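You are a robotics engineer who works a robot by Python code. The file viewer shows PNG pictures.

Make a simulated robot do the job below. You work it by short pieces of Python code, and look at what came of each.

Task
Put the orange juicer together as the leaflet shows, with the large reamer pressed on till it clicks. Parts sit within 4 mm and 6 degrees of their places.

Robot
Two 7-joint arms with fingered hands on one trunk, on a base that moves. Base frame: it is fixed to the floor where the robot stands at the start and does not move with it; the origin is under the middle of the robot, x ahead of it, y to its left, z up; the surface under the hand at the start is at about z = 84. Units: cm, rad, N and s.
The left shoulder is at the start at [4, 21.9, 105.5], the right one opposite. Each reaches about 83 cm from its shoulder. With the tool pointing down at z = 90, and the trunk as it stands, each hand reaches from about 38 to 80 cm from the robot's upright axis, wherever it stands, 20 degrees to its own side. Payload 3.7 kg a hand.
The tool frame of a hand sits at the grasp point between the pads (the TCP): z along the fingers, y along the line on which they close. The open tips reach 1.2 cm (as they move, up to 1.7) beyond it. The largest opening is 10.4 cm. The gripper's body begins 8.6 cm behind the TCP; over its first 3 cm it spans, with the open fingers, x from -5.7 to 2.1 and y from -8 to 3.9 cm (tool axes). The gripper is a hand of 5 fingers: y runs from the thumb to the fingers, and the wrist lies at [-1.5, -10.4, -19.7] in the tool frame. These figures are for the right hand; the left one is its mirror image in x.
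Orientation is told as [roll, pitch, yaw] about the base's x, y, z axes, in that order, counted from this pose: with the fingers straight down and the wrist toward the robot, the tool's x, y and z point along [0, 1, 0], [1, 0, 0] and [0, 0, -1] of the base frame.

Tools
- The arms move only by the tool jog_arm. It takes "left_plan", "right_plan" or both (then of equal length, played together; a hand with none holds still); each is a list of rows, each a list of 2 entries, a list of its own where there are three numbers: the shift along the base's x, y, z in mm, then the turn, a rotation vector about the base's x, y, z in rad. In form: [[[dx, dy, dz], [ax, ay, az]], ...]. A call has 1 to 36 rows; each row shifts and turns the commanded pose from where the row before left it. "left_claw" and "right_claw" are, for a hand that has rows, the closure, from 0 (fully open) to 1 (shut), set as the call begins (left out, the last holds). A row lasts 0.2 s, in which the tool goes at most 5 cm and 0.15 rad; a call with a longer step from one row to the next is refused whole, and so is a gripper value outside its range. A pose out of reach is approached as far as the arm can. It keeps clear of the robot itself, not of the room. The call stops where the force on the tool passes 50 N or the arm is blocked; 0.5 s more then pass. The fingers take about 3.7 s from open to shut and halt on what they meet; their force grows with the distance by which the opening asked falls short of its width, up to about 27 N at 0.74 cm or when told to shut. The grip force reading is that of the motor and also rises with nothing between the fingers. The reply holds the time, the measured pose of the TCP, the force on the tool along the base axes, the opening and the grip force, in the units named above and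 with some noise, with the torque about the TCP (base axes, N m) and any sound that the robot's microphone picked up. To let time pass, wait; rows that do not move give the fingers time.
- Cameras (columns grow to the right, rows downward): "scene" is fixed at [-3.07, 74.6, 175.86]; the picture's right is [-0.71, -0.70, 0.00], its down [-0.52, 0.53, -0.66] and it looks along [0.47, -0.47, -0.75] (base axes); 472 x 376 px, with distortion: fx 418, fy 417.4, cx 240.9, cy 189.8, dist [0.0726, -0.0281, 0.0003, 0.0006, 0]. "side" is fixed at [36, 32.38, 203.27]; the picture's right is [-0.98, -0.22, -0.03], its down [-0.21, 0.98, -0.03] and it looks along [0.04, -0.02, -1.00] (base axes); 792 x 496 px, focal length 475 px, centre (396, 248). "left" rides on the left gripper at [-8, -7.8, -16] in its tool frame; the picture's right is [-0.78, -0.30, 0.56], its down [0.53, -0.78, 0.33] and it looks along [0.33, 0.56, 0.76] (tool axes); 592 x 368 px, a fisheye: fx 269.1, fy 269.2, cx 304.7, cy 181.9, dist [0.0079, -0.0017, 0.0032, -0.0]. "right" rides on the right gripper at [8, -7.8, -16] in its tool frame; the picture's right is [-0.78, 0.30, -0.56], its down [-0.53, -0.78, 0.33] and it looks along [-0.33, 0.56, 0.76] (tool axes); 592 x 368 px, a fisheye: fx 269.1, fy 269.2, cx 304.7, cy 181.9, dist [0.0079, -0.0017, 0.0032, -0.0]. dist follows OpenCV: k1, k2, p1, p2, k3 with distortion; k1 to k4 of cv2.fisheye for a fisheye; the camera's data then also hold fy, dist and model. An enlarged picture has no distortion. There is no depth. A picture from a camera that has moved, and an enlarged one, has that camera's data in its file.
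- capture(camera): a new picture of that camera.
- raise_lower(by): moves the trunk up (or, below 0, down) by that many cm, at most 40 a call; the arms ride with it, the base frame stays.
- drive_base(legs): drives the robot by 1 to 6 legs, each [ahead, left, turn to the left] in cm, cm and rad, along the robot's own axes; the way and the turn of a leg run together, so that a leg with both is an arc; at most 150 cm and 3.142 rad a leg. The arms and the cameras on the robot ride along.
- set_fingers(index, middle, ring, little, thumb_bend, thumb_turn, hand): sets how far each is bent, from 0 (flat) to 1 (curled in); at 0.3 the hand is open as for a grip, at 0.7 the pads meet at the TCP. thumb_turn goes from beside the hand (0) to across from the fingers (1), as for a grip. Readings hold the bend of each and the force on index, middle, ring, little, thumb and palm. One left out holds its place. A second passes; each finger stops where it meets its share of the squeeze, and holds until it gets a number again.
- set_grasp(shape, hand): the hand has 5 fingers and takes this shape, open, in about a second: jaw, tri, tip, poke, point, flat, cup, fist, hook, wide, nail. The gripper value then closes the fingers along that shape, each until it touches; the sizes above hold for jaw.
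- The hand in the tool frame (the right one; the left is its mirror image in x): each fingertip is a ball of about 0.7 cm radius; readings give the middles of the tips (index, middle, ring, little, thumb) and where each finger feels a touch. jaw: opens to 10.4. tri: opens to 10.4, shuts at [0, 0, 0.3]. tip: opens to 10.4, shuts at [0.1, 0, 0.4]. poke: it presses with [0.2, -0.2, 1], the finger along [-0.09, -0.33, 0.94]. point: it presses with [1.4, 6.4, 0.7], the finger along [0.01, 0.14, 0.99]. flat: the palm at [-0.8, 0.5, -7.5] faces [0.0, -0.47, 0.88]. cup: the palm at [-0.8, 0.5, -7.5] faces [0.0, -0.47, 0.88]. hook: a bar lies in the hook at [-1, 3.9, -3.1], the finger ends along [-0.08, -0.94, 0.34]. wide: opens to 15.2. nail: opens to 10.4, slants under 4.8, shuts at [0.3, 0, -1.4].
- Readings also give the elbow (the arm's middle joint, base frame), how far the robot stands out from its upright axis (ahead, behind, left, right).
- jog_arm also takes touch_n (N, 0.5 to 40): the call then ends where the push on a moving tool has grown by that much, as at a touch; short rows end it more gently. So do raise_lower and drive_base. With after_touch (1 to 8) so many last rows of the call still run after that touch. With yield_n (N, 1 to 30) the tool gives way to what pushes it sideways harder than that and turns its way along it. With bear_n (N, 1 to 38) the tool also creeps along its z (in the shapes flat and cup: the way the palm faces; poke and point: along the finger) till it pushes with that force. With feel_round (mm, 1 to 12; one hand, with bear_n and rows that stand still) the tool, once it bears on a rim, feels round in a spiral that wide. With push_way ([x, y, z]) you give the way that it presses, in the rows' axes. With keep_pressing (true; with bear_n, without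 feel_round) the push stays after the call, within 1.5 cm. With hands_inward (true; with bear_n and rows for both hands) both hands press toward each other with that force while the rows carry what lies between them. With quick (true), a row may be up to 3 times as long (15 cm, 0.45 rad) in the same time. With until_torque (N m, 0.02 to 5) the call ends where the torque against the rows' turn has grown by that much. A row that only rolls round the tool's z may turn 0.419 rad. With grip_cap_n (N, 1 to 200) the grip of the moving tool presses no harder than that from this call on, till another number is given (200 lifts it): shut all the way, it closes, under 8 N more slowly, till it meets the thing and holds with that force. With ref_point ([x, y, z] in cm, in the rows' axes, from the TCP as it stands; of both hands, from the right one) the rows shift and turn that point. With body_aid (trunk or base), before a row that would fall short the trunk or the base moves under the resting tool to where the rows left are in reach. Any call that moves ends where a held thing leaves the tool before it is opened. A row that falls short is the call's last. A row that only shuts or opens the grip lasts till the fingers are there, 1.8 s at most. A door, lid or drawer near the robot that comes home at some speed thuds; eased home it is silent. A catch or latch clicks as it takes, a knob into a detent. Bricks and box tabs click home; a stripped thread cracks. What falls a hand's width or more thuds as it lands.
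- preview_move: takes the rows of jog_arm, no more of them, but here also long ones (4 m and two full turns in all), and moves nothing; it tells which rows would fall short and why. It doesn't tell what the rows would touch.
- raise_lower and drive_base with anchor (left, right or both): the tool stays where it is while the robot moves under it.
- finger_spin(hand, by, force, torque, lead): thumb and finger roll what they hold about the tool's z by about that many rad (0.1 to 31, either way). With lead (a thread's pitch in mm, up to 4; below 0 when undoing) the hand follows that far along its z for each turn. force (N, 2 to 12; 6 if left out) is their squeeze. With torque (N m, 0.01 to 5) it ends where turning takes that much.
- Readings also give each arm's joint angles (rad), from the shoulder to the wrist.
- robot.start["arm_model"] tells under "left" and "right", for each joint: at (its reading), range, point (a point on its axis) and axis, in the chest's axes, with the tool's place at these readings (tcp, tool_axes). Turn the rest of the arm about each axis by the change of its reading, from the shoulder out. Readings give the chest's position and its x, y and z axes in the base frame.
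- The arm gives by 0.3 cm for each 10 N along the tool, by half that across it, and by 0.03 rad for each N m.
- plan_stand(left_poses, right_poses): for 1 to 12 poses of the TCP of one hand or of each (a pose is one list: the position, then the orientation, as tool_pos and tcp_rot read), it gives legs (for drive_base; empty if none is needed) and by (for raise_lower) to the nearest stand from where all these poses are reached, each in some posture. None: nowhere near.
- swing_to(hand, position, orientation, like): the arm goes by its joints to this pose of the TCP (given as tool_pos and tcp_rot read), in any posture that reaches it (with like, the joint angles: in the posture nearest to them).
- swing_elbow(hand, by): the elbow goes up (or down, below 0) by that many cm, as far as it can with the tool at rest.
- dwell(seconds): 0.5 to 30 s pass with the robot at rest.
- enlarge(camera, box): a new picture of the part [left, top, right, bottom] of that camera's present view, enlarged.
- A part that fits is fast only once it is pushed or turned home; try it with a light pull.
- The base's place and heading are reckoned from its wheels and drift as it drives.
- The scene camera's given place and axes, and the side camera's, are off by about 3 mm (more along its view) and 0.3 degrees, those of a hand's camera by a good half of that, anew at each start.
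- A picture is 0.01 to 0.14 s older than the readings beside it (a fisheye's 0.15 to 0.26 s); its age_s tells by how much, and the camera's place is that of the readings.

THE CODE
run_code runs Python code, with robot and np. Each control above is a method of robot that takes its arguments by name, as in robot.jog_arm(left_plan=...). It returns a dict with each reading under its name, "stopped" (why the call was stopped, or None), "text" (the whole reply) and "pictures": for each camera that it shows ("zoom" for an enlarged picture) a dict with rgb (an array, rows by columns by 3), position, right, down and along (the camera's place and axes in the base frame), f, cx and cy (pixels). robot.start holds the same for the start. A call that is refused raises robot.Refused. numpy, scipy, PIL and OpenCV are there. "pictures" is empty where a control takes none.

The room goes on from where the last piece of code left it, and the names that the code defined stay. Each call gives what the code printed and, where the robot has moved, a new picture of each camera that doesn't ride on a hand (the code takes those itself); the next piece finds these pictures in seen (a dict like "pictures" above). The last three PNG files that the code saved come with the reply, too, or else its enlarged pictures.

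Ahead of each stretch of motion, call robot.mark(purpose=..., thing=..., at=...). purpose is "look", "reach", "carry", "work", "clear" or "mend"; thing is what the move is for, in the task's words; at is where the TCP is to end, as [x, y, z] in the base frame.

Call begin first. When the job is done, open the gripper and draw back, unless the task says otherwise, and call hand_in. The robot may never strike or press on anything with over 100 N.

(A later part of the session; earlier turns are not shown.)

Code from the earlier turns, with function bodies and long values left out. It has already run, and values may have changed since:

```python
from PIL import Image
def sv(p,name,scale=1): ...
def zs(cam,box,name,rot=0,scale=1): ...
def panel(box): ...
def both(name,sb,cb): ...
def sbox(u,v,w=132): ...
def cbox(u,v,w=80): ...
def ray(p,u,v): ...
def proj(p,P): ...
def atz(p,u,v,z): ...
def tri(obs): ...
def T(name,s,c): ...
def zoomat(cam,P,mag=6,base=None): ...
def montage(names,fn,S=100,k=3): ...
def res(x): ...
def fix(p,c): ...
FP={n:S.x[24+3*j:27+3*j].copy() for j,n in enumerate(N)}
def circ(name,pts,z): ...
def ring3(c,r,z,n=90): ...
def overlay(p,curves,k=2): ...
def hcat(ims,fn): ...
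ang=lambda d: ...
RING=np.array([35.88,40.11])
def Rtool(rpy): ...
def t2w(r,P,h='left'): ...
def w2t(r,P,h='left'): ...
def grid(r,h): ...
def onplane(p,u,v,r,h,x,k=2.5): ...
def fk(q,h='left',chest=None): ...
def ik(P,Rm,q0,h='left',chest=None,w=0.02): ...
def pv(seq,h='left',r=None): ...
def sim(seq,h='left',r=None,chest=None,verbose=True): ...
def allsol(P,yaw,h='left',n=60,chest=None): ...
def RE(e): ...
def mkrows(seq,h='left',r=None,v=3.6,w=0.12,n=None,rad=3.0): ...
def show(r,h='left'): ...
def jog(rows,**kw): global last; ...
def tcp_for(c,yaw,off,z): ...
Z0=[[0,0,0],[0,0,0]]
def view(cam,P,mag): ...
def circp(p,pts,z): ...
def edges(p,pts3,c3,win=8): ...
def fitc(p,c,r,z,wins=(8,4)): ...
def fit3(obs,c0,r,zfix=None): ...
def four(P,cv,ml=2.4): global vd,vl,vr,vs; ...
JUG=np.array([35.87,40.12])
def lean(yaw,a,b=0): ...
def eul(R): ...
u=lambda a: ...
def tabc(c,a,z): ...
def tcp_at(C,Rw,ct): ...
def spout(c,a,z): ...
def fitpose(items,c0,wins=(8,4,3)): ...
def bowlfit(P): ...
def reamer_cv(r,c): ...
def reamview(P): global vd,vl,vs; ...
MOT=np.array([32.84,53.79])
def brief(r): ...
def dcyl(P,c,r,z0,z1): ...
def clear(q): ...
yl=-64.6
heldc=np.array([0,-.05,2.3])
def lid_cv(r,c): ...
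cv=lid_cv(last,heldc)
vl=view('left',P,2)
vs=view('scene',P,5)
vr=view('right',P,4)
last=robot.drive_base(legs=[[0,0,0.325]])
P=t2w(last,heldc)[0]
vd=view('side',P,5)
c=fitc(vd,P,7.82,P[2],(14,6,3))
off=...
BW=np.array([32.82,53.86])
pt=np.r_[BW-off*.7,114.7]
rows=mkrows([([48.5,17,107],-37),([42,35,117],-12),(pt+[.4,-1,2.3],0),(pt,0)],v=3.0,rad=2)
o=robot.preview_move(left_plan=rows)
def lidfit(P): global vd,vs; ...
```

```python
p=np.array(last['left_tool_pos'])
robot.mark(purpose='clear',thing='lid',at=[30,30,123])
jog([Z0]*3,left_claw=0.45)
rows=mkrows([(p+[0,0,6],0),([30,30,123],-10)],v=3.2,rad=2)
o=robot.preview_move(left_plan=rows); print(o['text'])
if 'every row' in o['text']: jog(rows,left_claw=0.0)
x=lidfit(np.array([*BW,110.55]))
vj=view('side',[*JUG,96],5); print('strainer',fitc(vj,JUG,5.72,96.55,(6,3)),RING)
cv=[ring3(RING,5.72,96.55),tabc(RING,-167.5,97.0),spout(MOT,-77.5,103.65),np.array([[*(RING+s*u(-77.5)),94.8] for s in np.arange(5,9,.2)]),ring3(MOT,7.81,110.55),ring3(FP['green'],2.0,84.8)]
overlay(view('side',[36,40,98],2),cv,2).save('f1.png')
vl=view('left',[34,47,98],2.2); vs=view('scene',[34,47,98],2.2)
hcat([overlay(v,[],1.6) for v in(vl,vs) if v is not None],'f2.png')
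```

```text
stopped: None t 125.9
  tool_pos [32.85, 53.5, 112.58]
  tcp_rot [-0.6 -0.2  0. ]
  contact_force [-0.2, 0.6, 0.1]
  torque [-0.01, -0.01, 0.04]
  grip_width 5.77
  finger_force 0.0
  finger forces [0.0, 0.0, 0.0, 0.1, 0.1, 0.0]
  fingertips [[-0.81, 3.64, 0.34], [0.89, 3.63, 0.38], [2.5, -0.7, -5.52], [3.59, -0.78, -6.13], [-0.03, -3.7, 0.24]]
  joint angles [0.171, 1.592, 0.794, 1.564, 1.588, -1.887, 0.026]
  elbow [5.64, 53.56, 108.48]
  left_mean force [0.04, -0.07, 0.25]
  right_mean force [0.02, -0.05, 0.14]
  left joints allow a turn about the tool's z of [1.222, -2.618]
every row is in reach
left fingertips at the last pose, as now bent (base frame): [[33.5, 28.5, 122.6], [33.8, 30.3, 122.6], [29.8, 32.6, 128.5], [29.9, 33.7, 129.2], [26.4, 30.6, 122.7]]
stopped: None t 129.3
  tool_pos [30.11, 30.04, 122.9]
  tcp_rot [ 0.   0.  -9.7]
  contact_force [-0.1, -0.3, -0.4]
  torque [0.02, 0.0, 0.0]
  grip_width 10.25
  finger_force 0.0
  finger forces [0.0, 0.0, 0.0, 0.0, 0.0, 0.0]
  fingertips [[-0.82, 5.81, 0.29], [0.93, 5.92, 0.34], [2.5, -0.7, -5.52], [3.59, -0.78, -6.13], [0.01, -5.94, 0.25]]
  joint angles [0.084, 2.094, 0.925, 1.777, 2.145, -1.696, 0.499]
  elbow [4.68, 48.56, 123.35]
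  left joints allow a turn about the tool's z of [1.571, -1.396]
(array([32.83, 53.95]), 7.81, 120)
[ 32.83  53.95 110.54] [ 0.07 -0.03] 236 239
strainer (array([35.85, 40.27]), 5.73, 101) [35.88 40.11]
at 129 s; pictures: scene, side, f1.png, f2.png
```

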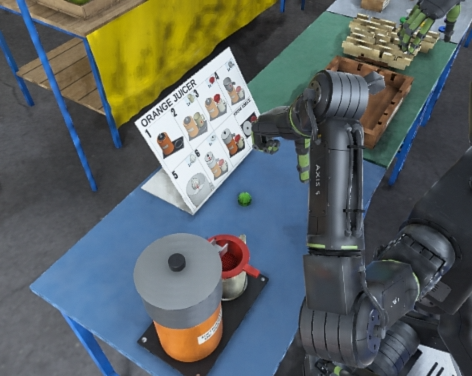

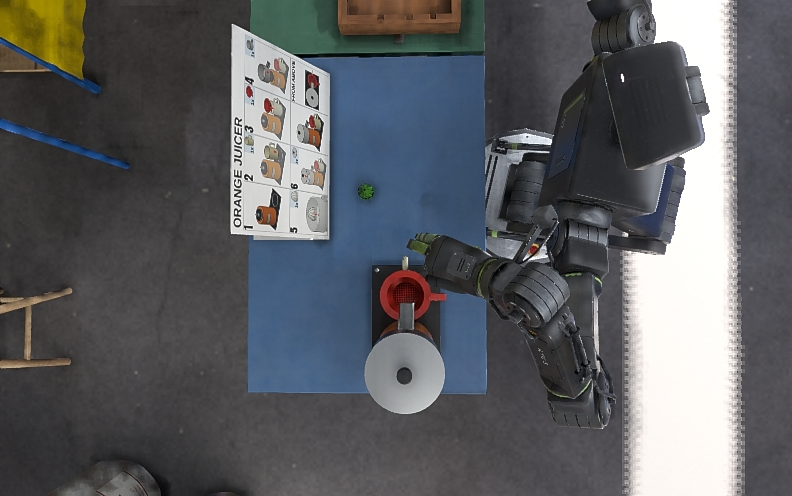

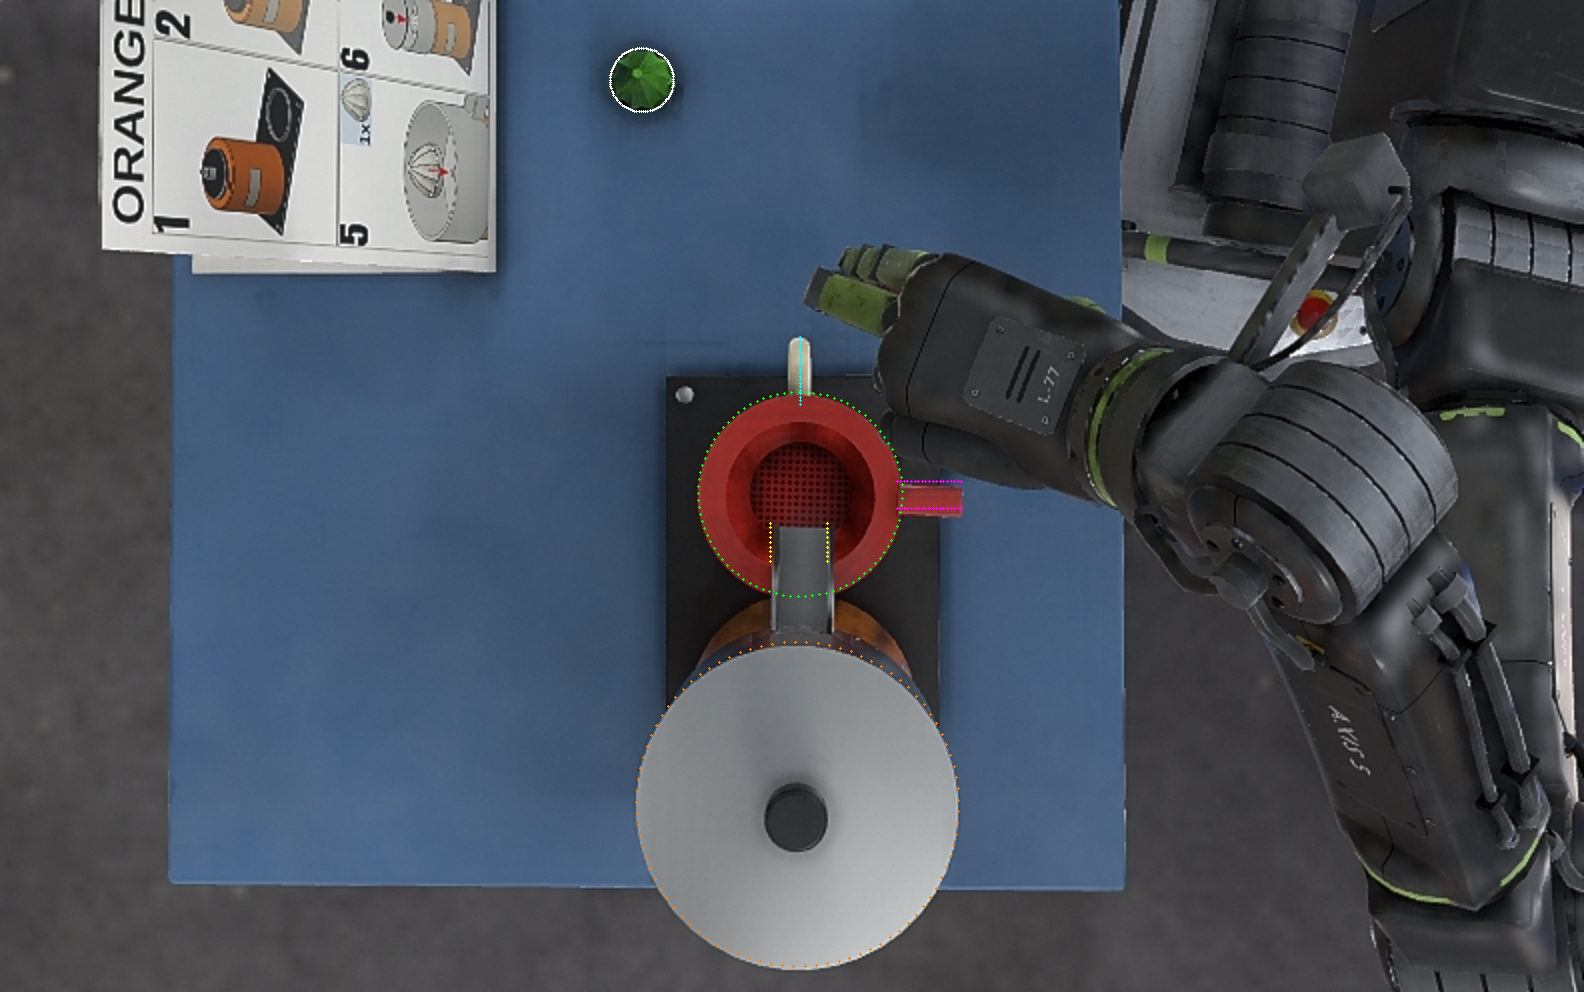

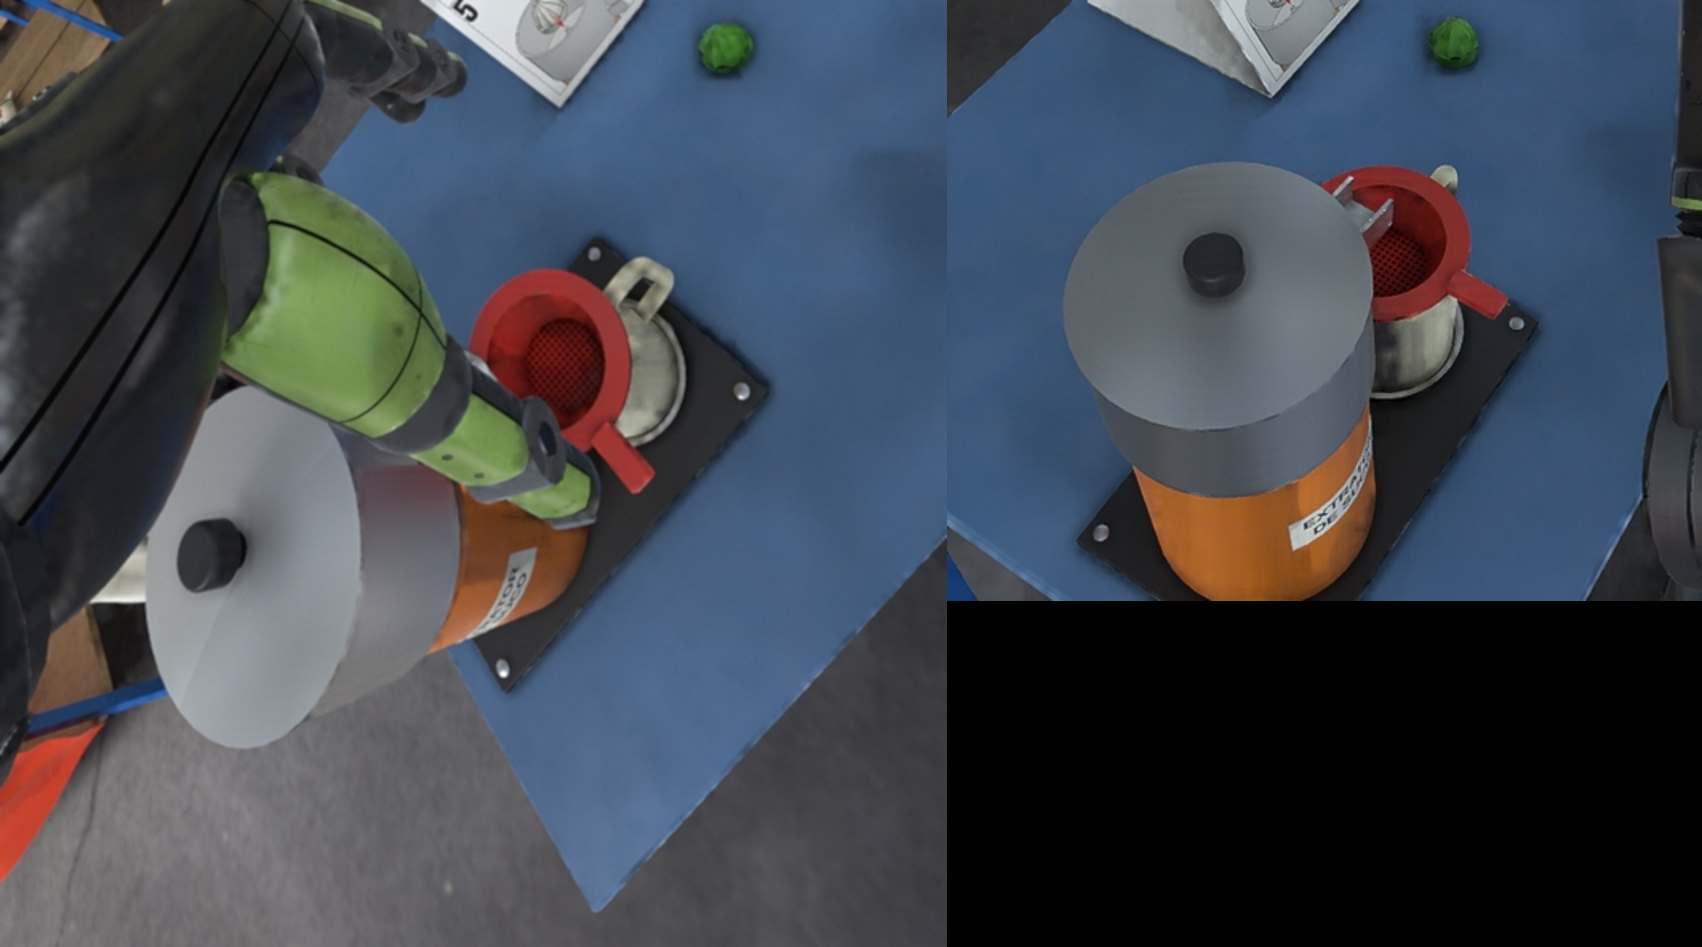

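Request:
hand_in()

```text
Handed in.
```

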